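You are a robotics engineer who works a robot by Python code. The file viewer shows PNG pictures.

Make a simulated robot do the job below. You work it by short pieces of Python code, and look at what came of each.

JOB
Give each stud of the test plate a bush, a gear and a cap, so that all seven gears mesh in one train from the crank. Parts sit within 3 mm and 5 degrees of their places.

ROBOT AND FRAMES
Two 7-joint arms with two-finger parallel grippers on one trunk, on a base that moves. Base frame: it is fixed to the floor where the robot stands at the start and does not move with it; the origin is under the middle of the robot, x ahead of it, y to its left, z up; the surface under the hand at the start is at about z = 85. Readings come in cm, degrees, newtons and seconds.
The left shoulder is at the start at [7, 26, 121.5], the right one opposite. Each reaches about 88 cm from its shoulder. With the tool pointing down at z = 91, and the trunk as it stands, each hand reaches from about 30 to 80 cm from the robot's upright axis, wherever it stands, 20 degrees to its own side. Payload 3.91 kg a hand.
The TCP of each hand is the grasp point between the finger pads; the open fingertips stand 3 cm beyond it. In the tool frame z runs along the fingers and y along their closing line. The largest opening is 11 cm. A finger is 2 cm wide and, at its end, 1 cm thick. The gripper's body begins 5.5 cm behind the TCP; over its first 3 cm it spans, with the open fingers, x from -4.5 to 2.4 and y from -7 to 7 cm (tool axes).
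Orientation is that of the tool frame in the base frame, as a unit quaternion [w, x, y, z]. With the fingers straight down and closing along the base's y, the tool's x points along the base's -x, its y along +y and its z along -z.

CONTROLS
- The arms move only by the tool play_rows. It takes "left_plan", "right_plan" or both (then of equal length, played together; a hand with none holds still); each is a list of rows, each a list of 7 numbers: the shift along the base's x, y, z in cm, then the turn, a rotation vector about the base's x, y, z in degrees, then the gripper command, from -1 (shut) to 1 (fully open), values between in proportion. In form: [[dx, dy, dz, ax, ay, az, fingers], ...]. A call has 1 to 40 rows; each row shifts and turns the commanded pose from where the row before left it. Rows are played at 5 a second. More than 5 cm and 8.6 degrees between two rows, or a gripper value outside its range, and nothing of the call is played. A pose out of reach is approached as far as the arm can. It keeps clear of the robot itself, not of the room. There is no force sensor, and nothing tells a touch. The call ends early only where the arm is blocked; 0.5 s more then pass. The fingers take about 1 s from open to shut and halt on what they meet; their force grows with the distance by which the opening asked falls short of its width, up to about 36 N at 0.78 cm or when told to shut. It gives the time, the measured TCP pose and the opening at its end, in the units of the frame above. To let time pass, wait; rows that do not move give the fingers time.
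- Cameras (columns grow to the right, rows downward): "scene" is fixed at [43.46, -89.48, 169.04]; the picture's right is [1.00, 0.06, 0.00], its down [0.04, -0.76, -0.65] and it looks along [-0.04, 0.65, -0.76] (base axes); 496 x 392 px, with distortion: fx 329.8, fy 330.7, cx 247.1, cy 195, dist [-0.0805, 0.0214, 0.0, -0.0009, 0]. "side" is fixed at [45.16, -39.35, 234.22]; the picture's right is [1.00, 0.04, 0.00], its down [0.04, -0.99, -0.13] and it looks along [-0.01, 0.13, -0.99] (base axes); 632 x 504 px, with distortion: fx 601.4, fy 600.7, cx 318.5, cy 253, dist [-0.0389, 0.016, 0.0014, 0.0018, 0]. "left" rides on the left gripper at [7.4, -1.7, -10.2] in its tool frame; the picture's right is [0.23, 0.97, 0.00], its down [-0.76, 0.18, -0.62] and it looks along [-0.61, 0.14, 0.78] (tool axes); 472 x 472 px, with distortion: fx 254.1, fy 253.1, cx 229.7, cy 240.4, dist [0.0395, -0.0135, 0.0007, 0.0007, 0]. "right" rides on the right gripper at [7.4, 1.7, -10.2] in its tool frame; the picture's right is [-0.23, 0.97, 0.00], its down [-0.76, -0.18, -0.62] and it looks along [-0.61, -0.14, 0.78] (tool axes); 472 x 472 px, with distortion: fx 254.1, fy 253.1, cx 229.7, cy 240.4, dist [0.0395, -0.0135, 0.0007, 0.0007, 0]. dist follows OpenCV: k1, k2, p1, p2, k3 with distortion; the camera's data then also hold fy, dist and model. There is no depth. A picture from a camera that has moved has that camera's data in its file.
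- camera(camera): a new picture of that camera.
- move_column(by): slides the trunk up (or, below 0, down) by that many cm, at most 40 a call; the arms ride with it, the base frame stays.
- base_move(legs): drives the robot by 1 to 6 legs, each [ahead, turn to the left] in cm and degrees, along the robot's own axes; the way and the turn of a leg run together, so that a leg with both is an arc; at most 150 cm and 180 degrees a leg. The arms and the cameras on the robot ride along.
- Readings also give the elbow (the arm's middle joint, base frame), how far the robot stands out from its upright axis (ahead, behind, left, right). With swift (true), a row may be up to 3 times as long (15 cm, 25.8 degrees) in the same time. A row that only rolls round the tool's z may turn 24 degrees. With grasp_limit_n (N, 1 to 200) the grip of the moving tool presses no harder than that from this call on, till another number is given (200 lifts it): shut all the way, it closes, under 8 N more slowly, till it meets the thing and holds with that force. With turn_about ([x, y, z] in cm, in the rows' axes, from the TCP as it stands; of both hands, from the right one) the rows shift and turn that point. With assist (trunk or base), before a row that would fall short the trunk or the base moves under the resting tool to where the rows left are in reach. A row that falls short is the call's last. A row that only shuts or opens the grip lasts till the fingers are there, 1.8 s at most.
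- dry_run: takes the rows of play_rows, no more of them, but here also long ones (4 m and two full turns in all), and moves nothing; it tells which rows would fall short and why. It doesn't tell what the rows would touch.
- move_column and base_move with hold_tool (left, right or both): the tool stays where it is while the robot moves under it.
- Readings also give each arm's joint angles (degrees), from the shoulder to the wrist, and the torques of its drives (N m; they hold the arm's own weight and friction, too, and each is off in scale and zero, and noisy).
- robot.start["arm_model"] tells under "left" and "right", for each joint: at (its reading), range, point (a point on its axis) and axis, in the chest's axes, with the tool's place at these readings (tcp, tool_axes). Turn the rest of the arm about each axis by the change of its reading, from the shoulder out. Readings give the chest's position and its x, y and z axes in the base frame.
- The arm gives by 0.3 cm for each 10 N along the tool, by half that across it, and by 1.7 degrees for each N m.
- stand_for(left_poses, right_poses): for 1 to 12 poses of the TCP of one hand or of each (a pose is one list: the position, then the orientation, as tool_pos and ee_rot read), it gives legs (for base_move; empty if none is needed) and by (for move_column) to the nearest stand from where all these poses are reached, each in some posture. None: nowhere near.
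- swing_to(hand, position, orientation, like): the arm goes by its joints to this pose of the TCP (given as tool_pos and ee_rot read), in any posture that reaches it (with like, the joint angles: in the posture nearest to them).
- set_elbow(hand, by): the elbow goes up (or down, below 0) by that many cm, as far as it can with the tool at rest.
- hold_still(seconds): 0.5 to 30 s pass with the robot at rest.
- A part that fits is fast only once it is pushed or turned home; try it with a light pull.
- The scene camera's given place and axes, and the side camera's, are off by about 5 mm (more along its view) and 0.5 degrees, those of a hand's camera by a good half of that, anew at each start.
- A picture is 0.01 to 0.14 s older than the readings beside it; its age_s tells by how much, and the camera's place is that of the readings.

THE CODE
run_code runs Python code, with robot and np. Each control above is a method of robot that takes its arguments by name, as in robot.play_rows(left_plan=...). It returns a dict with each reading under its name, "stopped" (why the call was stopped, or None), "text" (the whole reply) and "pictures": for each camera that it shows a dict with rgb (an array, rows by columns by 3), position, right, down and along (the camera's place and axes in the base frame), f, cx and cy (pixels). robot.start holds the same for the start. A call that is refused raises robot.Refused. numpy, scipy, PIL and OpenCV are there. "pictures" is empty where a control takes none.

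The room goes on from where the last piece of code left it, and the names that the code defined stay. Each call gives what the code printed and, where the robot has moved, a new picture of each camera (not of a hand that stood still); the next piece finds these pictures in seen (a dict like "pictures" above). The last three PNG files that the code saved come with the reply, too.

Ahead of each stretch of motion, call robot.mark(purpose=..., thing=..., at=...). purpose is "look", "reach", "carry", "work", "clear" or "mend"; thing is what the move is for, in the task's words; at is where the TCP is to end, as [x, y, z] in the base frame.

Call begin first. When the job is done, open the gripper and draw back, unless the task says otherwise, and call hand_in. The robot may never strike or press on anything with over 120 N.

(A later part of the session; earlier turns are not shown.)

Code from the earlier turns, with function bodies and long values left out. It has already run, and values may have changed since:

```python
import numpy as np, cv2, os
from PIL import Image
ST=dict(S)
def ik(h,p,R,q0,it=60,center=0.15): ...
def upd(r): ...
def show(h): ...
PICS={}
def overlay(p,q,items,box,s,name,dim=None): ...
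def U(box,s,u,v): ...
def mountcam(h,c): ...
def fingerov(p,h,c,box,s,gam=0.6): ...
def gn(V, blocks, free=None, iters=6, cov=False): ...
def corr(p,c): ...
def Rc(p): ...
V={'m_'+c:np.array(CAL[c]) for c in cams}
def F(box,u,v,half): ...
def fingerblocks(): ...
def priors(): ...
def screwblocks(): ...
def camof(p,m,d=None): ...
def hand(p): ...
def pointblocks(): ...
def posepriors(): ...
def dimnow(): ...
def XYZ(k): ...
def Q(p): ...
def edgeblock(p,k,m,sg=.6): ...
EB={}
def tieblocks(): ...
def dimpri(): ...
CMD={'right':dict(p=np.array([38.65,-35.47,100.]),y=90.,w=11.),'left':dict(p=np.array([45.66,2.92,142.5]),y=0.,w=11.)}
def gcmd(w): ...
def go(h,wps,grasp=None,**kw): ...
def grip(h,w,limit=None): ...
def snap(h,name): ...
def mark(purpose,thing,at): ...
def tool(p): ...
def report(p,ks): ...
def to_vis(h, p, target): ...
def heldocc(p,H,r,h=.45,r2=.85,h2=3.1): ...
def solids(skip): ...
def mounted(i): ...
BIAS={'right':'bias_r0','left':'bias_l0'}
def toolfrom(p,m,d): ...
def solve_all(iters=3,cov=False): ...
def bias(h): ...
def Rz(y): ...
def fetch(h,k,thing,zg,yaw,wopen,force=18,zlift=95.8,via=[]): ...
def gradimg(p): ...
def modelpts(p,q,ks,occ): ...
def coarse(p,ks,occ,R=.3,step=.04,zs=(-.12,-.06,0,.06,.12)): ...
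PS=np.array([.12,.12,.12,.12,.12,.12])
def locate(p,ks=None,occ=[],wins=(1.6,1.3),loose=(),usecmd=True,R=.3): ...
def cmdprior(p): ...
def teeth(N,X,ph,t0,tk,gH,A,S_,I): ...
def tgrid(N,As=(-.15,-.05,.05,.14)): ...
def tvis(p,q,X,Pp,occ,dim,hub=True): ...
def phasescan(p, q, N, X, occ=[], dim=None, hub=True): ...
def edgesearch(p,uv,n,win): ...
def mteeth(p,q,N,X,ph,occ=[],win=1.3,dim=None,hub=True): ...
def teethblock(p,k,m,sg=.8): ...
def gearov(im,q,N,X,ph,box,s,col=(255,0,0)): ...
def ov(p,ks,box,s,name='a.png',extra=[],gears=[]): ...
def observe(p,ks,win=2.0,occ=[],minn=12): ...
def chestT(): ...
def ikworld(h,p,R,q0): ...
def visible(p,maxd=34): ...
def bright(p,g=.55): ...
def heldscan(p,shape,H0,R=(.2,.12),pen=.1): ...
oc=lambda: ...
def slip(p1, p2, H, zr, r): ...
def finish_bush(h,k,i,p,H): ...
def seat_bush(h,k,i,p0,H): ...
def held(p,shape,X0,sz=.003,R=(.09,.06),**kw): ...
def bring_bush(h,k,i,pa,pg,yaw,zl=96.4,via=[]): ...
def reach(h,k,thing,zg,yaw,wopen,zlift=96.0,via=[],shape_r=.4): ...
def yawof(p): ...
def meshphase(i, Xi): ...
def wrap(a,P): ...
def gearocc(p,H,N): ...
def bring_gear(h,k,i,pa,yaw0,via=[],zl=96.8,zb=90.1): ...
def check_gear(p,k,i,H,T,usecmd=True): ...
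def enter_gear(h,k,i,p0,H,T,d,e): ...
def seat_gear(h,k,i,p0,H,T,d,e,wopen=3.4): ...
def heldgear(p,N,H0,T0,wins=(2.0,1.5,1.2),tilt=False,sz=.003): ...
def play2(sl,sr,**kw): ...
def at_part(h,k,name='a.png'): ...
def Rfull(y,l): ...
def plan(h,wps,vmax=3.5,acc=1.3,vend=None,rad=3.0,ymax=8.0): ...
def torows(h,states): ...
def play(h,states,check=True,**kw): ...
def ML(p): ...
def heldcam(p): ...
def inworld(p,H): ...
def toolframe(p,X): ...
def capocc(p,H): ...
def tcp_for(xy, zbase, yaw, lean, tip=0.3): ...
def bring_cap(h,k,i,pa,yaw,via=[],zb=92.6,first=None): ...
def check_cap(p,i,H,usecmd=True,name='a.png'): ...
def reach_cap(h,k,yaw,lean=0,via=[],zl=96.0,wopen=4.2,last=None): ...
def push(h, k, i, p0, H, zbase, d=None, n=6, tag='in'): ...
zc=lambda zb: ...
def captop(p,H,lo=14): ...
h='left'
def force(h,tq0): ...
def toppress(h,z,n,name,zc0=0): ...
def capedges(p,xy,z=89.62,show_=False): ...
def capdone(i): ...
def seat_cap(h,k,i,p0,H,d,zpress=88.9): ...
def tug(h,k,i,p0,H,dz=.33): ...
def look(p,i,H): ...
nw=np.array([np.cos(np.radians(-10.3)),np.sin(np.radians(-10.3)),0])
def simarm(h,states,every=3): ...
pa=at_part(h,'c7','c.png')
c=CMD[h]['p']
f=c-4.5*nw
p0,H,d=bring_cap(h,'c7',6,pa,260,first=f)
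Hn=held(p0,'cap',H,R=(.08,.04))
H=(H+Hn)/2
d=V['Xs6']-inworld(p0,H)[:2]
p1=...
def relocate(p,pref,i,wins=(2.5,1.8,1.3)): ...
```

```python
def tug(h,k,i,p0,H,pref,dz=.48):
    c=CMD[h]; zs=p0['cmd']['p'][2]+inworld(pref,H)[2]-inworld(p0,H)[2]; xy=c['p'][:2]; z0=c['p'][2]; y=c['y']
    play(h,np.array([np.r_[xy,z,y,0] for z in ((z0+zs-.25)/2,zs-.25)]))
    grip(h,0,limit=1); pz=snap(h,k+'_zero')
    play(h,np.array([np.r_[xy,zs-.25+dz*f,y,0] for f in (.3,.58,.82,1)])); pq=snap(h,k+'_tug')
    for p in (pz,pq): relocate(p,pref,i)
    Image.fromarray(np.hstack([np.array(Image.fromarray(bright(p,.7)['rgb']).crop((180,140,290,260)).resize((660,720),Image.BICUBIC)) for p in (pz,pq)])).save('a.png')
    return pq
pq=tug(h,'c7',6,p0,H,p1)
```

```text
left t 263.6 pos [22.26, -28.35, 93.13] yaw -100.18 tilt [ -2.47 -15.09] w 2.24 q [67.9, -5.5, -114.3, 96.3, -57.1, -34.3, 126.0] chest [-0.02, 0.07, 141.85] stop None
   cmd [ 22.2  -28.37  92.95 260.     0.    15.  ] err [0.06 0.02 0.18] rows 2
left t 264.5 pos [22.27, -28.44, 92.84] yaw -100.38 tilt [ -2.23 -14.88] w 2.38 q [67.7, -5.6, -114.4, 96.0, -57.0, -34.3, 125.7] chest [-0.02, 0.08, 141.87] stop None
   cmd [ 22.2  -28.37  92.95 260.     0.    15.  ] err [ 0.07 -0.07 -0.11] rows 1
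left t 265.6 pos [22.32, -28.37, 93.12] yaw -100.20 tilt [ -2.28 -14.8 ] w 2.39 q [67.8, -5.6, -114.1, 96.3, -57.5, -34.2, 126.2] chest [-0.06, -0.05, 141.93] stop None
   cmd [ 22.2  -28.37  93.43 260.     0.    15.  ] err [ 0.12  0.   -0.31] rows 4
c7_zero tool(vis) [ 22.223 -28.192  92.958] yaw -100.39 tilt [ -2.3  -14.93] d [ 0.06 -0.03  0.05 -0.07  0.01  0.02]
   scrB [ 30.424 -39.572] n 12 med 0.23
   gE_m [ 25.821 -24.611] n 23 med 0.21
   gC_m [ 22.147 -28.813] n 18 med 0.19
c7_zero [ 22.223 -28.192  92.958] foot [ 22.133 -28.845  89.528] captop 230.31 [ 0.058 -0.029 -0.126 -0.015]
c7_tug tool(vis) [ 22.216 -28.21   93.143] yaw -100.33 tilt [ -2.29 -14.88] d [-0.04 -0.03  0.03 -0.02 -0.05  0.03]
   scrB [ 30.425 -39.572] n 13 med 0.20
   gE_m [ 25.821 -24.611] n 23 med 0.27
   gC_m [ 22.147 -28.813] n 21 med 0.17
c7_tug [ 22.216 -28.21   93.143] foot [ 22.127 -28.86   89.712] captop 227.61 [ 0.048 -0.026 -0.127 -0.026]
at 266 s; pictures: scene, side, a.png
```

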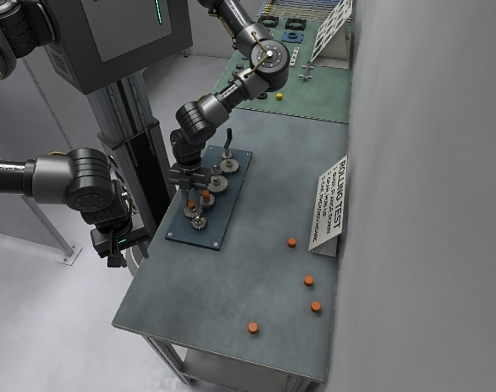

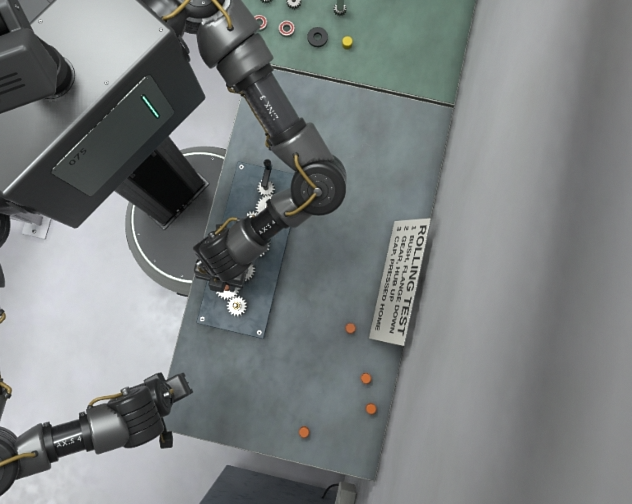

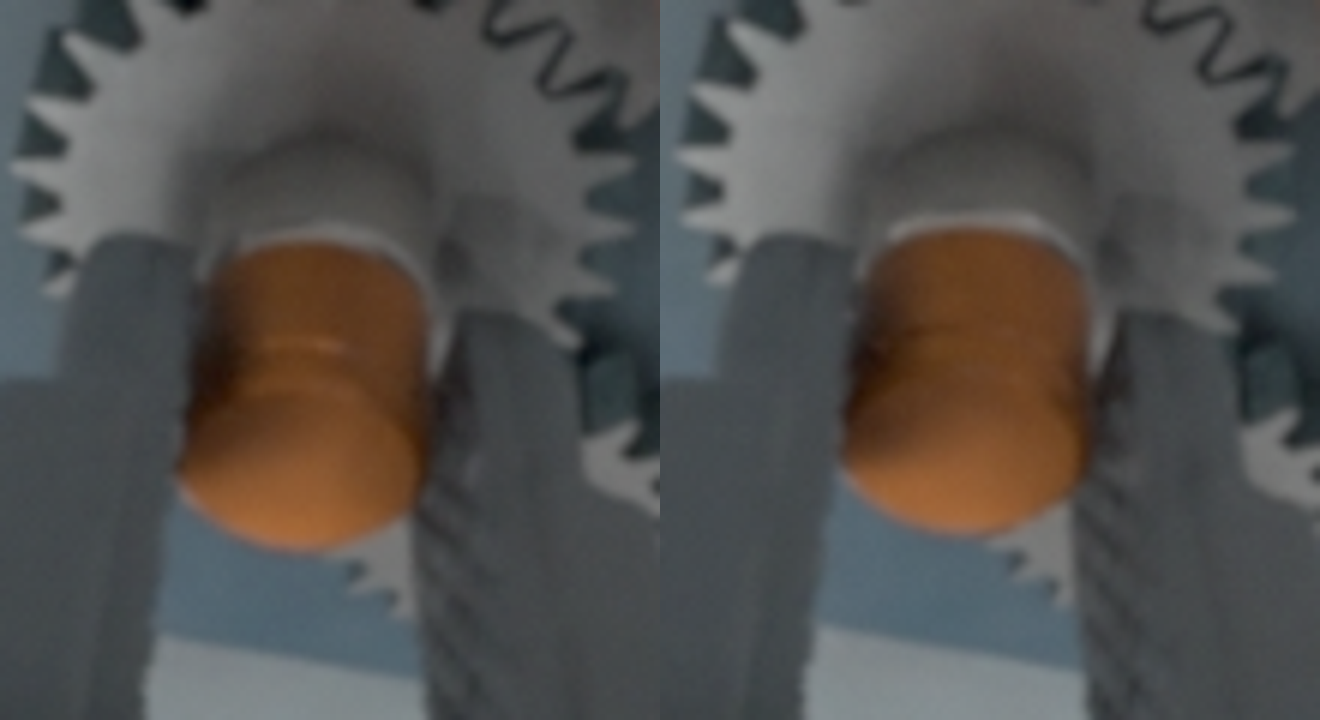

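```python
capdone(6)
def follow(h,states,q=None):
    q=np.array(ST[h+'_joint angles']) if q is None else q.copy(); Rch,pc_=chestT(); worst=0
    for s in states:
        q,err,mg,pts=ik(h,Rch.T@(s[:3]-pc_),Rch.T@Rfull(s[3],s[5]).as_matrix(),q,it=30,center=.15); worst=max(worst,err)
    return q,worst,mg,pts@Rch.T+pc_
cur=lambda h:np.r_[CMD[h]['p'],CMD[h]['y'],CMD[h]['w'],CMD[h]['l']]
for i in (7,3,2,1):
    for L in (0,12):
        row=[]
        for yw in (-40,-10,20,50,80,110,140,170):
            e=tcp_for(V['Xs%d'%i],89.62,yw,L,.45)
            q,w,mg,W=follow('right',np.linspace(cur('right'),np.r_[e,yw,4,L],10))
            row.append('%d:%s'%(yw,'%.0f'%mg if w<.5 else '-'))
        print('s',i,'lean',L,row)
for k,L in (('c3',0),('c4',0),('c4',8),('c5',12),('c6',0)):
    row=[]
    for yw in (-40,-10,20,50,80,110,140,170):
        e=tcp_for(V['X'+k],84.95,yw,L,.45)
        q,w,mg,W=follow('right',np.linspace(cur('right'),np.r_[e,yw,4,L],14))
        row.append('%d:%s'%(yw,'%.0f(el %.0f wr %.0f)'%(mg,72.55-W[3]@nw,72.55-W[5]@nw) if w<.5 else '-'))
    print(k,'lean',L,row)
for k,L in (('c3',0),('c4',0),('c4',10)):
    row=[]
    for yw in (230,265,300,330,350):
        e=tcp_for(V['X'+k],84.95,yw,L,.45)
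        q,w,mg,W=follow('left',np.linspace(cur('left'),np.r_[e,yw,4,L],14))
        row.append('%d:%s'%(yw,'%.0f(el %.0f wr %.0f)'%(mg,72.55-W[3]@nw,72.55-W[5]@nw) if w<.5 else '-'))
    print('left',k,'lean',L,row)
```

```text
s 7 lean 0 ['-40:0', '-10:13', '20:16', '50:17', '80:17', '110:17', '140:17', '170:17']
s 7 lean 12 ['-40:-', '-10:15', '20:21', '50:23', '80:22', '110:20', '140:17', '170:15']
s 3 lean 0 ['-40:-', '-10:7', '20:11', '50:12', '80:12', '110:12', '140:12', '170:12']
s 3 lean 12 ['-40:-', '-10:6', '20:14', '50:19', '80:20', '110:18', '140:13', '170:8']
s 2 lean 0 ['-40:-', '-10:4', '20:6', '50:5', '80:5', '110:5', '140:5', '170:5']
s 2 lean 12 ['-40:-', '-10:0', '20:11', '50:16', '80:16', '110:13', '140:7', '170:2']
s 1 lean 0 ['-40:-', '-10:1', '20:0', '50:-', '80:-', '110:-', '140:-', '170:-']
s 1 lean 12 ['-40:-', '-10:1', '20:8', '50:10', '80:9', '110:5', '140:0', '170:-']
c3 lean 0 ['-40:-', '-10:-', '20:-', '50:-', '80:-', '110:-', '140:-', '170:-']
c4 lean 0 ['-40:-', '-10:-', '20:-', '50:-', '80:-', '110:-', '140:-', '170:-']
c4 lean 8 ['-40:-', '-10:-', '20:-', '50:-', '80:-', '110:-', '140:-', '170:-']
c5 lean 12 ['-40:-', '-10:-', '20:-', '50:-', '80:-', '110:-', '140:-', '170:-']
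c6 lean 0 ['-40:-', '-10:-', '20:-', '50:-', '80:-', '110:-', '140:-', '170:-']
left c3 lean 0 ['230:-', '265:-', '300:-', '330:-', '350:-']
left c4 lean 0 ['230:-', '265:-', '300:-', '330:-', '350:-']
left c4 lean 10 ['230:-', '265:-', '300:-', '330:-', '350:-']
at 266 s; pictures: none, as the robot has not moved
```

```python
sv=(ST['chest axes'],ST['chest position']); print(ST['robot x, y, heading'],sv)
def setchest(turn,z): 
    ST['chest axes']=(Rz(turn)@np.array(sv[0]).T).T.tolist(); ST['chest position']=[sv[1][0],sv[1][1],z]
for turn,z in ((40,141.8),(40,137),(46,141.8),(46,138)):
    setchest(turn,z); c0=np.r_[Rz(turn)@CMD['right']['p']+[0,0,z-141.8],120+turn,4,0]; print('turn',turn,'z',z,np.round(c0,1))
    for i,L in ((7,0),(3,0),(2,8),(1,12)):
        row=[]
        for yw in (-10,20,50,80,110,140):
            e=tcp_for(V['Xs%d'%i],89.62,yw,L,.45); q,w,mg,W=follow('right',np.linspace(c0,np.r_[e,yw,4,L],8))
            row.append('%d:%s'%(yw,'%.0f'%mg if w<.5 else '-'))
        print('  s',i,'lean',L,row)
    for k,L in (('c3',0),('c4',0),('c4',8),('c5',12),('c6',0)):
        row=[]
        for yw in ((-10,20) if k in('c4','c5') else (-10,50,80,110,140)):
            e=tcp_for(V['X'+k],84.95,yw,L,.45); q,w,mg,W=follow('right',np.linspace(c0,np.r_[e,yw,4,L],8))
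            row.append('%d:%s'%(yw,'%.0f(q4 %.0f el %.0f wr %.0f)'%(mg,q[3],72.55-W[3]@nw,72.55-W[5]@nw) if w<.5 else '-'))
        print('  ',k,'lean',L,row)
ST['chest axes'],ST['chest position']=sv
```

```text
[0.46, 0.14, -40.3] ([[0.7619, -0.6477, -0.0003], [0.6477, 0.7619, 0.0002], [0.0001, -0.0004, 1.0]], [-0.06, -0.05, 141.93])
turn 40 z 141.8 [ 44.8 -31.6 103.  160.    4.    0. ]
  s 7 lean 0 ['-10:9', '20:15', '50:15', '80:15', '110:15', '140:15']
  s 3 lean 0 ['-10:-', '20:1', '50:13', '80:14', '110:14', '140:14']
  s 2 lean 8 ['-10:-', '20:-', '50:14', '80:17', '110:18', '140:17']
  s 1 lean 12 ['-10:-', '20:-', '50:16', '80:20', '110:21', '140:20']
   c3 lean 0 ['-10:19(q4 65 el 31 wr 14)', '50:22(q4 66 el 30 wr 14)', '80:22(q4 66 el 30 wr 14)', '110:23(q4 66 el 30 wr 14)', '140:23(q4 66 el 30 wr 14)']
   c4 lean 0 ['-10:22(q4 24 el 29 wr 8)', '20:23(q4 26 el 29 wr 8)']
   c4 lean 8 ['-10:27(q4 49 el 33 wr 11)', '20:29(q4 45 el 32 wr 11)']
   c5 lean 12 ['-10:29(q4 31 el 32 wr 10)', '20:21(q4 23 el 30 wr 9)']
   c6 lean 0 ['-10:27(q4 54 el 39 wr 20)', '50:28(q4 54 el 39 wr 20)', '80:28(q4 54 el 39 wr 20)', '110:29(q4 54 el 39 wr 20)', '140:29(q4 55 el 39 wr 20)']
turn 40 z 137 [ 44.8 -31.6  98.2 160.    4.    0. ]
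  s 7 lean 0 ['-10:-', '20:6', '50:6', '80:6', '110:6', '140:6']
  s 3 lean 0 ['-10:-', '20:-', '50:11', '80:11', '110:11', '140:11']
  s 2 lean 8 ['-10:-', '20:-', '50:10', '80:11', '110:13', '140:16']
  s 1 lean 12 ['-10:-', '20:-', '50:15', '80:18', '110:20', '140:20']
   c3 lean 0 ['-10:16(q4 74 el 30 wr 14)', '50:19(q4 75 el 30 wr 14)', '80:20(q4 75 el 29 wr 14)', '110:20(q4 75 el 29 wr 14)', '140:20(q4 75 el 29 wr 14)']
   c4 lean 0 ['-10:18(q4 43 el 29 wr 8)', '20:19(q4 44 el 29 wr 8)']
   c4 lean 8 ['-10:23(q4 59 el 33 wr 11)', '20:25(q4 57 el 32 wr 11)']
   c5 lean 12 ['-10:28(q4 46 el 33 wr 10)', '20:28(q4 38 el 32 wr 9)']
   c6 lean 0 ['-10:23(q4 64 el 40 wr 20)', '50:24(q4 64 el 40 wr 20)', '80:25(q4 64 el 40 wr 20)', '110:25(q4 64 el 40 wr 20)', '140:25(q4 64 el 40 wr 20)']
turn 46 z 141.8 [ 47.9 -26.7 103.  166.    4.    0. ]
  s 7 lean 0 ['-10:11', '20:12', '50:12', '80:12', '110:12', '140:12']
  s 3 lean 0 ['-10:-', '20:-', '50:13', '80:14', '110:14', '140:14']
  s 2 lean 8 ['-10:-', '20:-', '50:13', '80:16', '110:18', '140:17']
  s 1 lean 12 ['-10:-', '20:-', '50:15', '80:20', '110:21', '140:20']
   c3 lean 0 ['-10:20(q4 73 el 30 wr 14)', '50:24(q4 73 el 29 wr 14)', '80:24(q4 74 el 29 wr 14)', '110:24(q4 74 el 29 wr 14)', '140:24(q4 74 el 29 wr 14)']
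   c4 lean 0 ['-10:22(q4 41 el 28 wr 8)', '20:24(q4 42 el 28 wr 8)']
   c4 lean 8 ['-10:29(q4 58 el 32 wr 11)', '20:31(q4 55 el 31 wr 11)']
   c5 lean 12 ['-10:34(q4 44 el 32 wr 10)', '20:32(q4 34 el 31 wr 9)']
   c6 lean 0 ['-10:31(q4 60 el 38 wr 20)', '50:33(q4 60 el 38 wr 20)', '80:33(q4 61 el 38 wr 20)', '110:33(q4 61 el 38 wr 20)', '140:33(q4 61 el 38 wr 20)']
turn 46 z 138 [ 47.9 -26.7  99.2 166.    4.    0. ]
  s 7 lean 0 ['-10:1', '20:5', '50:5', '80:5', '110:5', '140:5']
  s 3 lean 0 ['-10:-', '20:-', '50:9', '80:9', '110:9', '140:9']
  s 2 lean 8 ['-10:-', '20:-', '50:4', '80:9', '110:11', '140:13']
  s 1 lean 12 ['-10:-', '20:-', '50:14', '80:16', '110:19', '140:19']
   c3 lean 0 ['-10:18(q4 80 el 29 wr 14)', '50:21(q4 80 el 28 wr 14)', '80:21(q4 80 el 28 wr 14)', '110:22(q4 80 el 28 wr 14)', '140:22(q4 80 el 28 wr 14)']
   c4 lean 0 ['-10:20(q4 52 el 29 wr 8)', '20:21(q4 53 el 28 wr 8)']
   c4 lean 8 ['-10:26(q4 65 el 32 wr 11)', '20:28(q4 63 el 31 wr 11)']
   c5 lean 12 ['-10:31(q4 53 el 32 wr 10)', '20:31(q4 46 el 32 wr 9)']
   c6 lean 0 ['-10:29(q4 68 el 39 wr 20)', '50:30(q4 68 el 39 wr 20)', '80:30(q4 68 el 39 wr 20)', '110:30(q4 68 el 39 wr 20)', '140:30(q4 68 el 39 wr 20)']
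at 266 s; pictures: none, as the robot has not moved
```

```python
h='left'; c=CMD[h]['p'].copy()
mark('clear','cap',[43,-6,103]); grip(h,3.4,limit=200)
go(h,[(c+[0,.6,3.6],None,3.4),([43,-6,103],260,9,5)],rad=[1.5],vend=1.0)
pL=snap(h,'left_out')
mark('reach','cap',Rz(44)@CMD['right']['p'])
r=upd(robot.base_move(legs=[[0,44]])); print(r['stopped'],ST['robot x, y, heading']); show('left'); show('right'); print(ST['chest axes'])
```

```text
left t 266.6 pos [22.45, -28.34, 93.23] yaw -100.20 tilt [ -2.28 -14.8 ] w 3.38 q [68.0, -5.5, -114.1, 96.5, -57.7, -34.2, 126.3] chest [-0.08, -0.03, 141.93] stop None
   cmd [ 22.2  -28.37  93.43 260.     3.4   15.  ] err [ 0.25  0.03 -0.2 ] rows 1
left t 269.7 pos [43.05, -5.88, 102.71] yaw -100.33 tilt [-0.52 -4.91] w 9.26 q [84.3, 38.4, -115.1, 130.3, -65.7, -24.3, 117.4] chest [0.03, -0.05, 141.72] stop None
   cmd [ 43.  -6. 103. 260.   9.   5.] err [ 0.05  0.12 -0.29] rows 12
None [0.06, 0.29, 3.6]
left t 272.3 pos [35.18, 25.56, 102.86] yaw -56.43 tilt [ 3.06 -3.98] w 9.0 q [85.3, 38.2, -116.3, 130.4, -64.7, -24.1, 117.5] chest [0.14, -0.04, 141.64] stop None
right t 272.3 pos [46.94, -28.71, 102.89] yaw 163.79 tilt [-0.18  0.37] w 4.19 q [83.7, 46.0, -107.6, 110.5, -70.3, -11.4, -7.2] chest [0.14, -0.04, 141.64] stop None
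[[0.9982, 0.0602, -0.0002], [-0.0602, 0.9982, 0.001], [0.0002, -0.001, 1.0]]
at 272 s; pictures: scene, right, left, side
```

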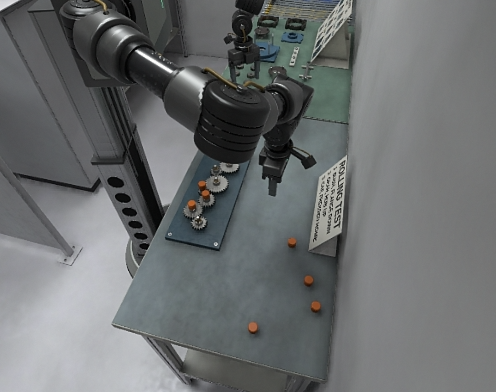

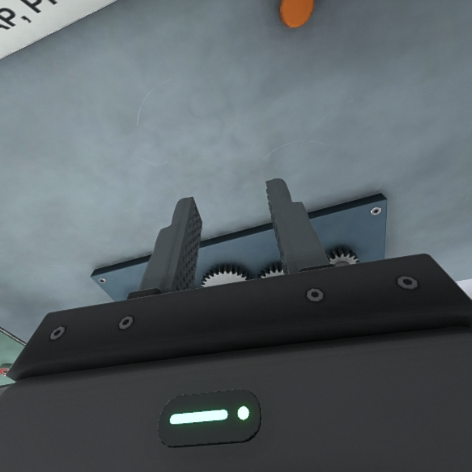

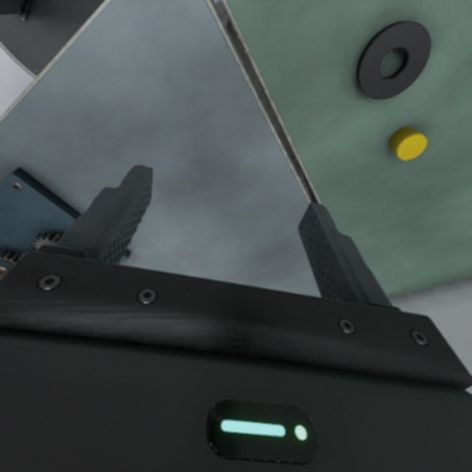

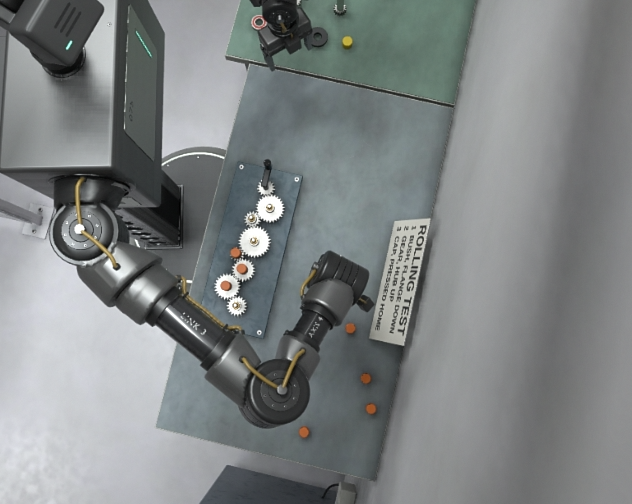

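```python
print(PS)
CMD['left']=dict(p=np.array([35.15,25.55,103.]),y=303.7,w=9.,l=5.)
CMD['right']=dict(p=np.array([46.94,-28.71,103.0]),y=163.85,w=4.2,l=0.)
BIAS['right']='bias_r2'; BIAS['left']='bias_l2'
h='right'; p=snap(h,'r_turned'); print(visible(p))
```

```text
[0.12 0.12 0.12 0.12 0.12 0.12]
['c3']
at 272 s; pictures: none, as the robot has not moved
```

```python
tcp_for.__defaults__=(.42,)
t=tcp_for(V['Xc3'],V['Dzt'][0],105,0)-[0,0.05,0]
mark('reach','cap',t)
go(h,[(t+[0,0,5],105,4.2,0),(t,105,4.2,0)],rad=[2.5],vend=.4,grasp=200)
pa=at_part(h,'c3','c.png'); print(bias(h))
```

```text
right t 274.9 pos [52.45, -37.67, 88.08] yaw 105.11 tilt [0.23 0.11] w 4.19 q [65.4, 43.7, -105.0, 73.5, -54.0, -8.3, 17.8] chest [0.24, 0.03, 141.76] stop None
   cmd [ 52.53 -37.58  88.36 105.     4.2    0.  ] err [-0.08 -0.09 -0.28] rows 11
c3_at tool(vis) [ 52.238 -37.631  88.237] yaw 105.21 tilt [0.22 0.24] d [-0.02 -0.08 -0.04 -0.   -0.   -0.  ]
   c3 [ 52.527 -37.529] n 91 med 0.10
   part in tool [ 0.014 -0.289 -3.3  ]
[-0.29008498 -0.04855759 -0.11960877]
at 275 s; pictures: scene, right, side, c.png
```

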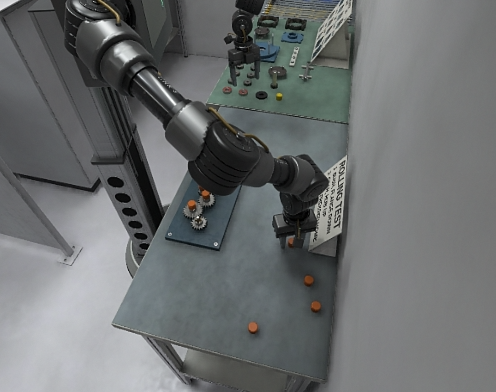

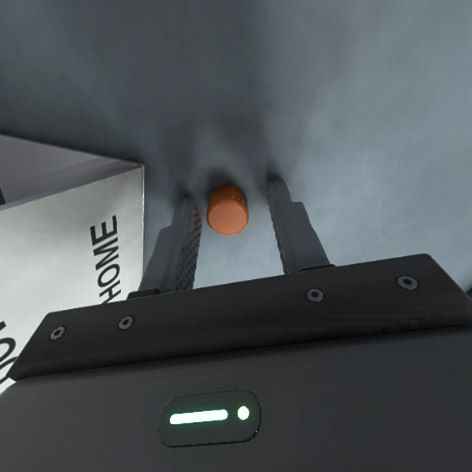

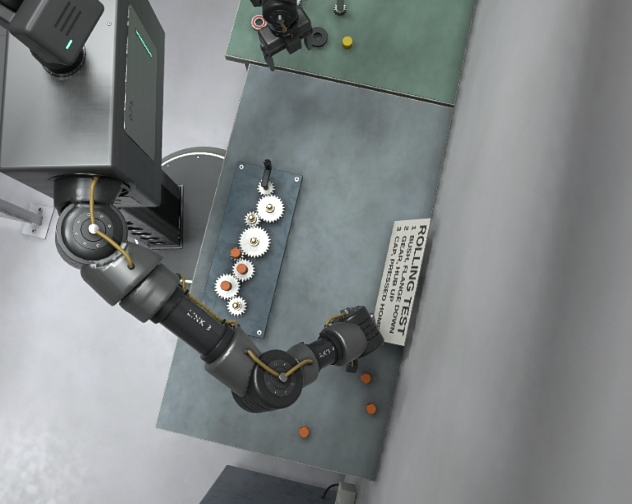

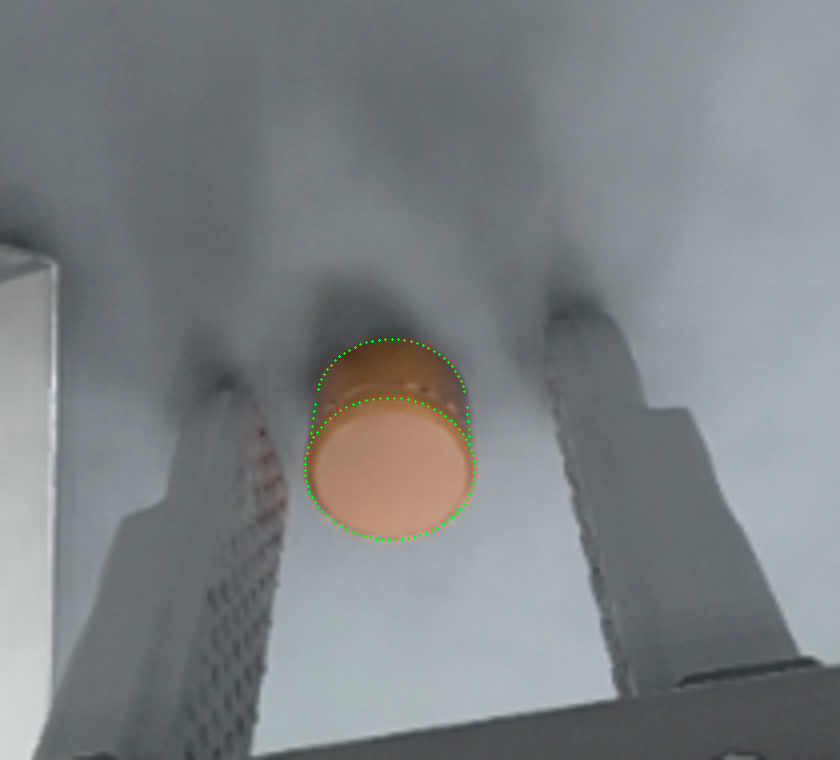

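```python
V['bias_r2']=np.array([-.15,0,-.1])
p0,H,d=bring_cap(h,'c3',3,pa,105)
Hn=held(p0,'cap',H,R=(.08,.04)); print(H,Hn,captop(PICS['c3_grip'],H),captop(p0,H))
```

```text
right t 275.8 pos [52.48, -37.67, 88.13] yaw 105.11 tilt [0.23 0.11] w 2.28 q [65.5, 43.7, -105.0, 73.5, -54.1, -8.3, 17.9] chest [0.23, 0.02, 141.76] stop None
   cmd [ 52.53 -37.58  88.36 105.     0.     0.  ] err [-0.05 -0.09 -0.23] rows 1
  held cap [ 0.098 -0.024 -3.3  ] tilt [0. 0.] n 57 med 0.10
right t 279.1 pos [28.19, -17.71, 94.83] yaw 105.11 tilt [0.23 0.11] w 2.28 q [69.4, 23.0, -121.7, 129.8, -70.2, -39.9, 93.4] chest [0.11, -0.05, 141.9] stop None
   cmd [ 28.32 -17.64  94.87 105.     0.     0.  ] err [-0.13 -0.07 -0.04] rows 14
  slip [0.77 1.2  2.2 ]
c3_over tool(vis) [ 28.132 -17.654  94.83 ] yaw 105.25 tilt [0.3  0.26] d [ 0.06 -0.09  0.03 -0.05  0.06 -0.08]
   s2 [ 27.223 -12.024] n 33 med 0.47
   gF_m [ 27.237 -11.985] n 92 med 0.19
   gG_m [ 28.123 -17.535] n 85 med 0.24
   gB_m [ 24.11  -20.883] n 30 med 0.44
cap base [ 28.143 -17.539  91.53 ] diff [ 0.023 -0.004] tool-cmd-bias [0.049 0.02  0.036]
  held cap [ 0.124 -0.031 -3.3  ] tilt [-0.  0.] n 55 med 0.18
[ 0.09777707 -0.01969355 -3.29992501] [ 0.12381407 -0.03141888 -3.29985465] 234.63798444095744 234.83798444095743
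at 279 s; pictures: scene, right, side, a.png
```

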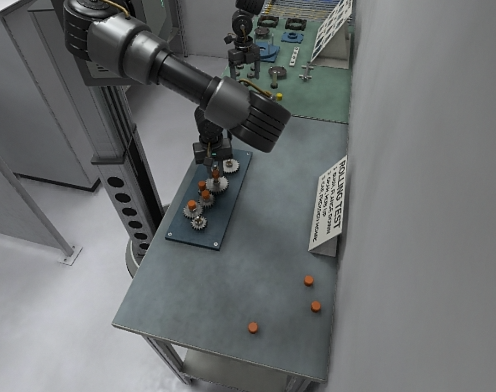

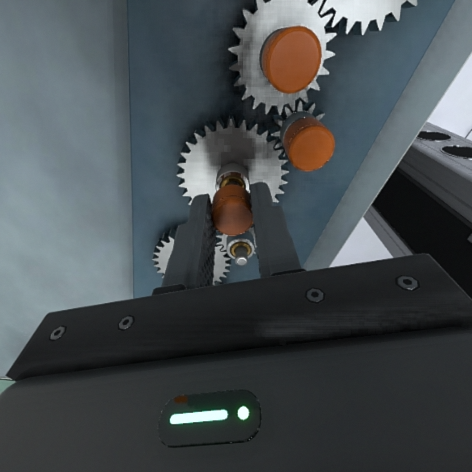

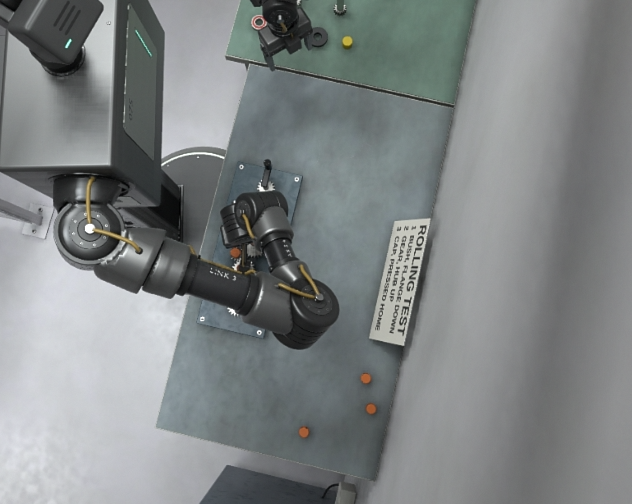

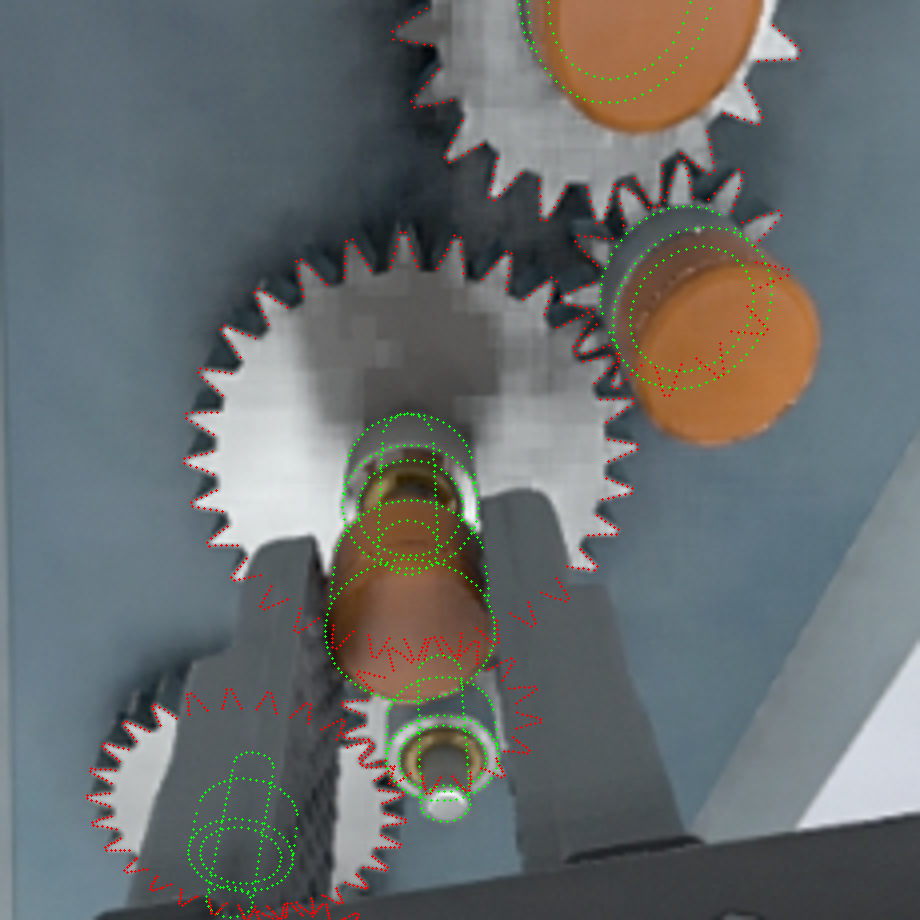

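```python
H=(H+Hn)/2; d=V['Xs3']-inworld(p0,H)[:2]
p1=seat_cap(h,'c3',3,p0,H,d)
```

```text
right t 280.3 pos [28.29, -17.64, 93.44] yaw 105.11 tilt [0.14 0.18] w 2.28 q [67.6, 23.7, -121.5, 127.4, -68.6, -40.8, 89.9] chest [0.03, -0.04, 141.86] stop None
   cmd [ 28.34 -17.66  93.59 105.     0.     0.  ] err [-0.05  0.02 -0.15] rows 4
c3_in tool(vis) [ 28.115 -17.608  93.538] yaw 105.25 tilt [0.18 0.34] d [ 0.1  -0.21 -0.03 -0.11  0.01 -0.03]
   s2 [ 27.217 -12.013] n 17 med 0.86
   gF_m [ 27.239 -11.987] n 120 med 0.19
   gG_m [ 28.123 -17.53 ] n 48 med 0.36
   gB_m [ 24.112 -20.881] n 32 med 0.63
cap base [ 28.121 -17.475  90.239] diff [ 0.046 -0.065] tool-cmd-bias [0.012 0.081 0.026]
  >> asked 90.25 got 90.24 lag -0.01 slip px 1.00 [14.75, 1.97, 4.89, 5.34, -0.52, -0.28, -0.09]
right t 281.5 pos [28.12, -17.55, 92.77] yaw 105.11 tilt [0.14 0.18] w 2.28 q [66.5, 24.2, -121.2, 125.8, -67.6, -41.0, 87.6] chest [-0.1, 0.07, 141.87] stop None
   cmd [ 28.37 -17.7   92.24 105.     0.     0.  ] err [-0.25  0.15  0.53] rows 4
c3_press tool(vis) [ 28.101 -17.551  92.876] yaw 105.29 tilt [0.24 0.2 ] d [-0.05 -0.08 -0.01 -0.04  0.01  0.03]
   gF_m [ 27.238 -11.981] n 104 med 0.16
   gG_m [ 28.123 -17.531] n 27 med 0.13
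   gB_m [ 24.111 -20.878] n 32 med 0.43
cap base [ 28.11  -17.426  89.576] diff [ 0.056 -0.112] tool-cmd-bias [-0.031  0.175  0.712]
  >> asked 88.90 got 89.58 lag 0.68 slip px -0.10 [11.46, 0.49, 2.17, 0.85, -0.32, -0.24, 0.05]
  edges [ 0.089  0.042 -0.083 -0.051]
at 281 s; pictures: scene, right, side, a.png
```

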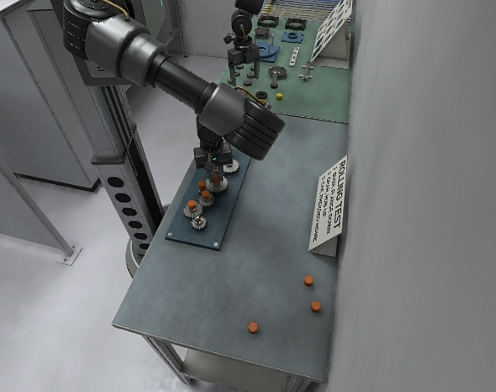

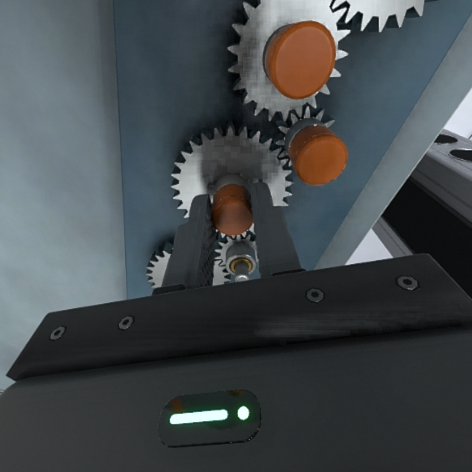

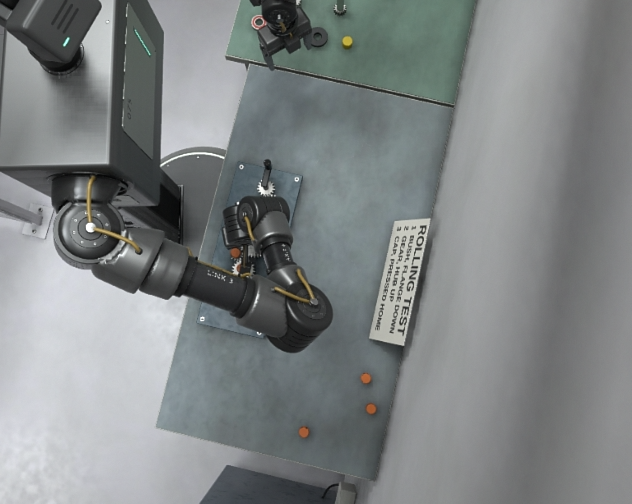

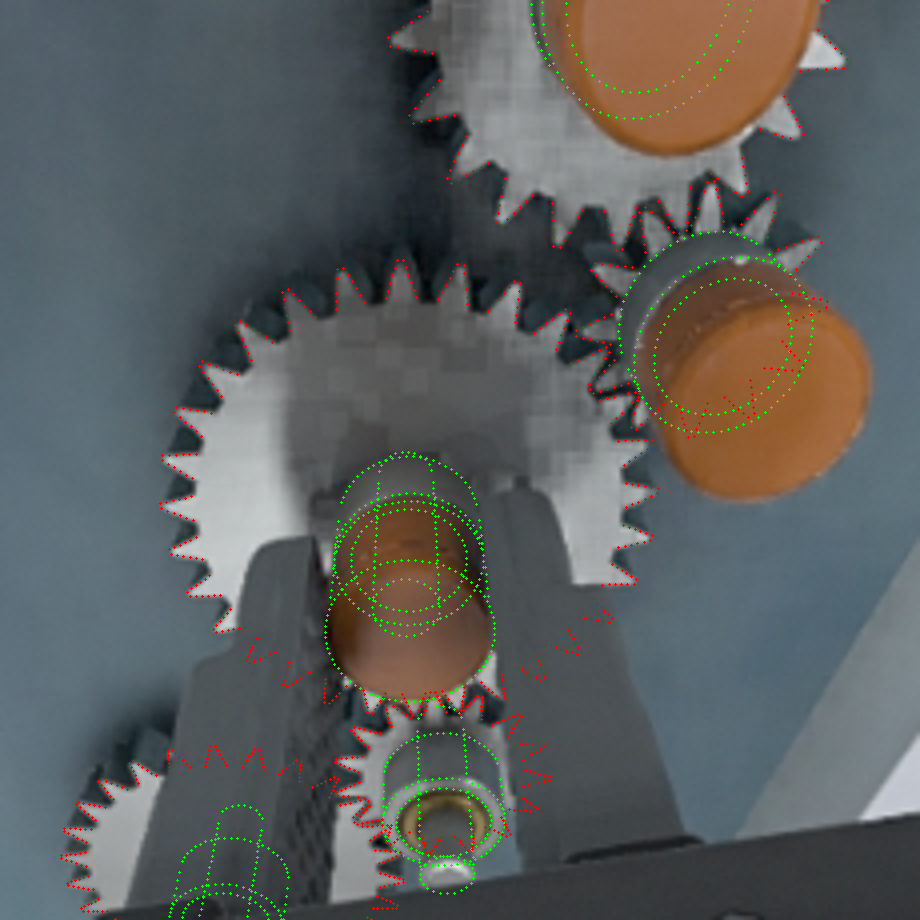

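```python
relocate(p1,p1,3)
pq=tug(h,'c3',3,p0,H,p1)
```

```text
c3_press tool(vis) [ 28.101 -17.551  92.876] yaw 105.29 tilt [0.24 0.2 ] d [-0.05 -0.08 -0.01 -0.04  0.01  0.03]
   gF_m [ 27.238 -11.981] n 105 med 0.17
   gG_m [ 28.123 -17.531] n 26 med 0.13
   gB_m [ 24.111 -20.878] n 32 med 0.43
c3_press [ 28.101 -17.551  92.876] foot [ 28.11  -17.426  89.576] captop 234.82 [ 0.089  0.042 -0.083 -0.051]
right t 282.2 pos [28.13, -17.54, 92.77] yaw 105.11 tilt [0.14 0.18] w 2.27 q [66.6, 24.1, -121.2, 126.0, -67.8, -41.0, 88.0] chest [-0.05, -0.03, 141.82] stop None
   cmd [ 28.37 -17.7   92.67 105.     0.     0.  ] err [-0.24  0.16  0.1 ] rows 2
right t 283.1 pos [28.21, -17.6, 92.65] yaw 104.86 tilt [0.14 0.18] w 2.34 q [66.4, 24.3, -121.2, 125.9, -67.5, -41.2, 87.6] chest [0.16, 0.04, 141.83] stop None
   cmd [ 28.37 -17.7   92.67 105.     0.     0.  ] err [-0.16  0.1  -0.02] rows 1
right t 284.2 pos [28.24, -17.75, 92.99] yaw 104.86 tilt [0.14 0.18] w 2.35 q [66.8, 24.3, -121.2, 126.5, -68.0, -41.1, 88.6] chest [0.19, 0.02, 141.84] stop None
   cmd [ 28.37 -17.7   93.15 105.     0.     0.  ] err [-0.13 -0.05 -0.16] rows 4
c3_zero tool(vis) [ 28.121 -17.592  92.766] yaw 105.07 tilt [0.08 0.39] d [-0.02 -0.03 -0.09 -0.04  0.06 -0.06]
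   gF_m [ 27.238 -11.982] n 110 med 0.18
   gG_m [ 28.122 -17.53 ] n 29 med 0.11
   gB_m [ 24.111 -20.877] n 31 med 0.56
c3_zero [ 28.121 -17.592  92.766] foot [ 28.122 -17.456  89.467] captop 236.52 [ 0.098  0.035 -0.08  -0.047]
c3_tug tool(vis) [ 28.165 -17.692  93.063] yaw 105.01 tilt [0.19 0.36] d [ 0.04 -0.16 -0.09 -0.03  0.09 -0.1 ]
   gF_m [ 27.24 -11.98] n 114 med 0.17
   gG_m [ 28.123 -17.528] n 28 med 0.06
   gB_m [ 24.112 -20.874] n 32 med 0.38
c3_tug [ 28.165 -17.692  93.063] foot [ 28.173 -17.558  89.764] captop 238.42 [ 0.253  0.026 -0.169  0.008]
at 284 s; pictures: scene, side, a.png
```

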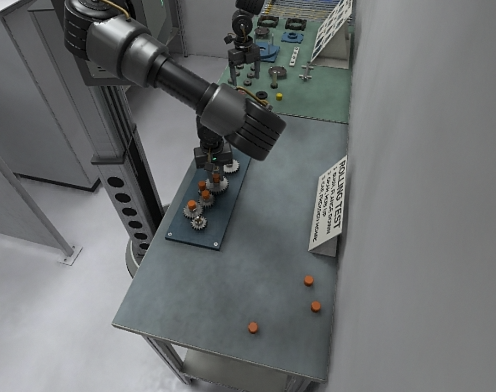

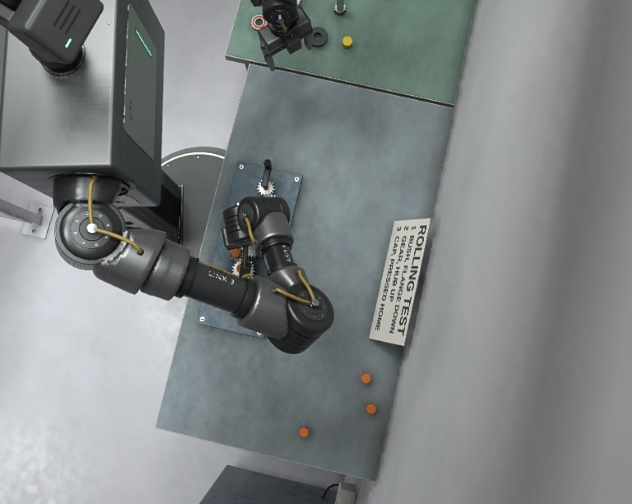

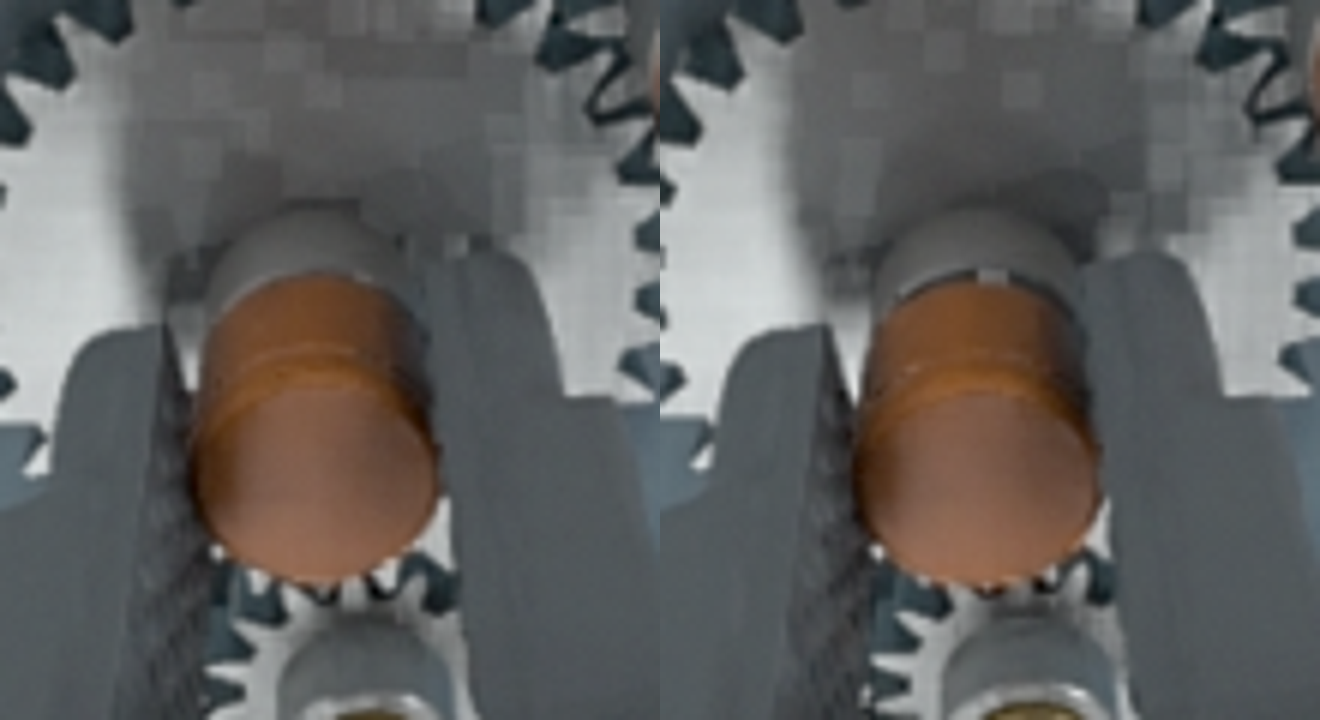

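```python
c=CMD[h]['p'].copy(); mark('work','cap',c+[0,0,1.6])
grip(h,0,limit=200); pg=snap(h,'c3_regrip')
play(h,np.array([np.r_[c+[0,0,dz],105,0] for dz in (.55,1.25,1.6)]))
p0=snap(h,'c3_over2')
Hb=H+[0,0,.1]; Hb=held(p0,'cap',Hb+[.14,0,0],R=(.1,.04)); 
relocate(pg,pq,3); d=check_cap(p0,3,Hb); print('captop',captop(p0,Hb))
for p in (p1,p0):
    for j in (4,5): print(p['name'],j,np.round(capedges(p,V['Xs%d'%j]),3))
```

```text
right t 284.7 pos [28.24, -17.74, 93.0] yaw 104.86 tilt [0.14 0.18] w 2.3 q [66.8, 24.2, -121.2, 126.5, -68.1, -41.1, 88.6] chest [0.19, 0.01, 141.83] stop None
   cmd [ 28.37 -17.7   93.15 105.     0.     0.  ] err [-0.13 -0.04 -0.15] rows 1
right t 285.7 pos [28.29, -17.72, 94.41] yaw 104.86 tilt [0.14 0.18] w 2.29 q [69.6, 23.2, -121.8, 129.8, -69.8, -39.8, 93.2] chest [0.05, -0.09, 141.66] stop None
   cmd [ 28.37 -17.7   94.75 105.     0.     0.  ] err [-0.08 -0.02 -0.34] rows 3
  held cap [ 0.241 -0.061 -3.2  ] tilt [ 0. -0.] n 55 med 0.28
c3_regrip tool(vis) [ 28.171 -17.667  93.072] yaw 105.04 tilt [0.16 0.3 ] d [ 0.03 -0.15 -0.08 -0.01  0.1  -0.11]
   gF_m [ 27.241 -11.978] n 101 med 0.16
   gG_m [ 28.124 -17.526] n 28 med 0.09
   gB_m [ 24.112 -20.871] n 31 med 0.35
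c3_regrip [ 28.171 -17.667  93.072] foot [ 28.176 -17.536  89.773] captop 238.51 [ 0.269  0.021 -0.179  0.002]
c3_over2 tool(vis) [ 28.193 -17.685  94.622] yaw 105.02 tilt [0.17 0.26] d [ 0.1  -0.17 -0.07 -0.06  0.05 -0.1 ]
   s2 [ 27.23  -12.013] n 35 med 0.60
   gF_m [ 27.242 -11.972] n 88 med 0.13
   gG_m [ 28.125 -17.523] n 82 med 0.24
   gB_m [ 24.112 -20.87 ] n 26 med 0.40
cap base [ 28.199 -17.421  91.423] diff [-0.03  -0.109] tool-cmd-bias [ 0.034  0.019 -0.028]
captop 237.54703095721086
c3_press 4 [ 0.033  0.027 -0.034 -0.007]
c3_press 5 [ 0.041  0.013 -0.075  0.043]
c3_over2 4 [ 0.038  0.025 -0.031 -0.016]
c3_over2 5 [ 0.031  0.015 -0.078  0.048]
at 286 s; pictures: scene, right, side, a.png
```

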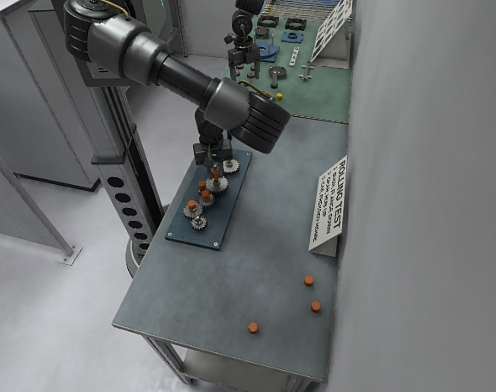

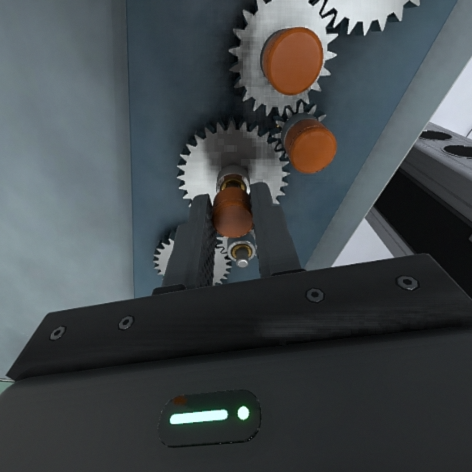

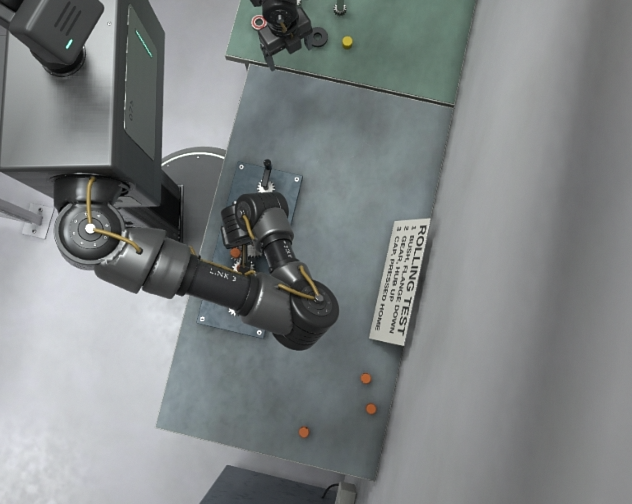

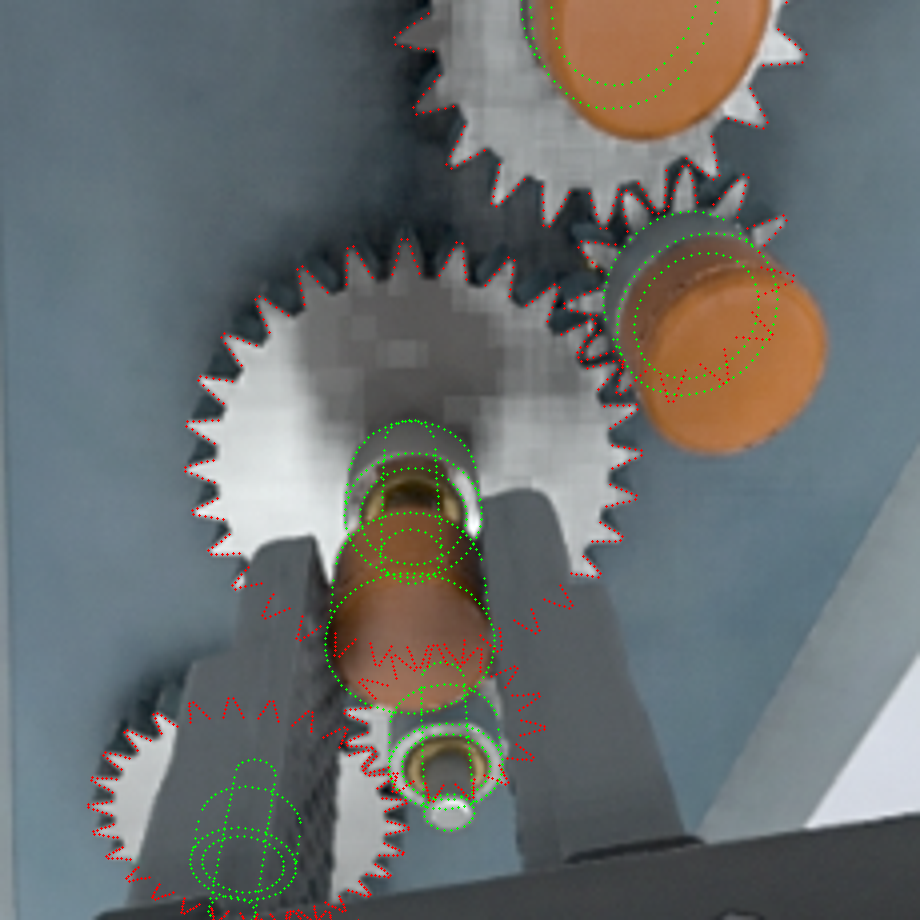

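```python
H=Hb.copy(); H[1]=-.03
mark('work','cap',CMD[h]['p']+[-.05,0,-1.8])
p1,d=push(h,'c3',3,p0,H,88.9,d=np.array([-.05,.01]),n=7,tag='press2'); print(np.round(capedges(p1,V['Xs3']),3))
```

```text
right t 287.4 pos [28.21, -17.73, 92.74] yaw 104.86 tilt [0.14 0.18] w 2.29 q [66.9, 24.2, -121.5, 126.2, -67.5, -41.0, 88.2] chest [-0.12, -0.02, 141.71] stop None
   cmd [ 28.32 -17.69  92.22 105.     0.     0.  ] err [-0.11 -0.04  0.52] rows 7
c3_press2 tool(vis) [ 28.138 -17.657  92.817] yaw 105.03 tilt [0.18 0.25] d [ 0.02 -0.18  0.04 -0.05  0.04  0.01]
   gF_m [ 27.243 -11.972] n 96 med 0.19
   gG_m [ 28.125 -17.521] n 28 med 0.11
   gB_m [ 24.113 -20.869] n 32 med 0.45
cap base [ 28.114 -17.402  89.618] diff [ 0.055 -0.127] tool-cmd-bias [0.029 0.035 0.69 ]
  >> asked 88.90 got 89.62 lag 0.72 slip px 0.00 [11.14, 0.03, 2.98, 3.09, 0.72, -0.18, -0.03]
[ 0.108  0.039 -0.089 -0.038]
at 287 s; pictures: scene, right, side, a.png
```

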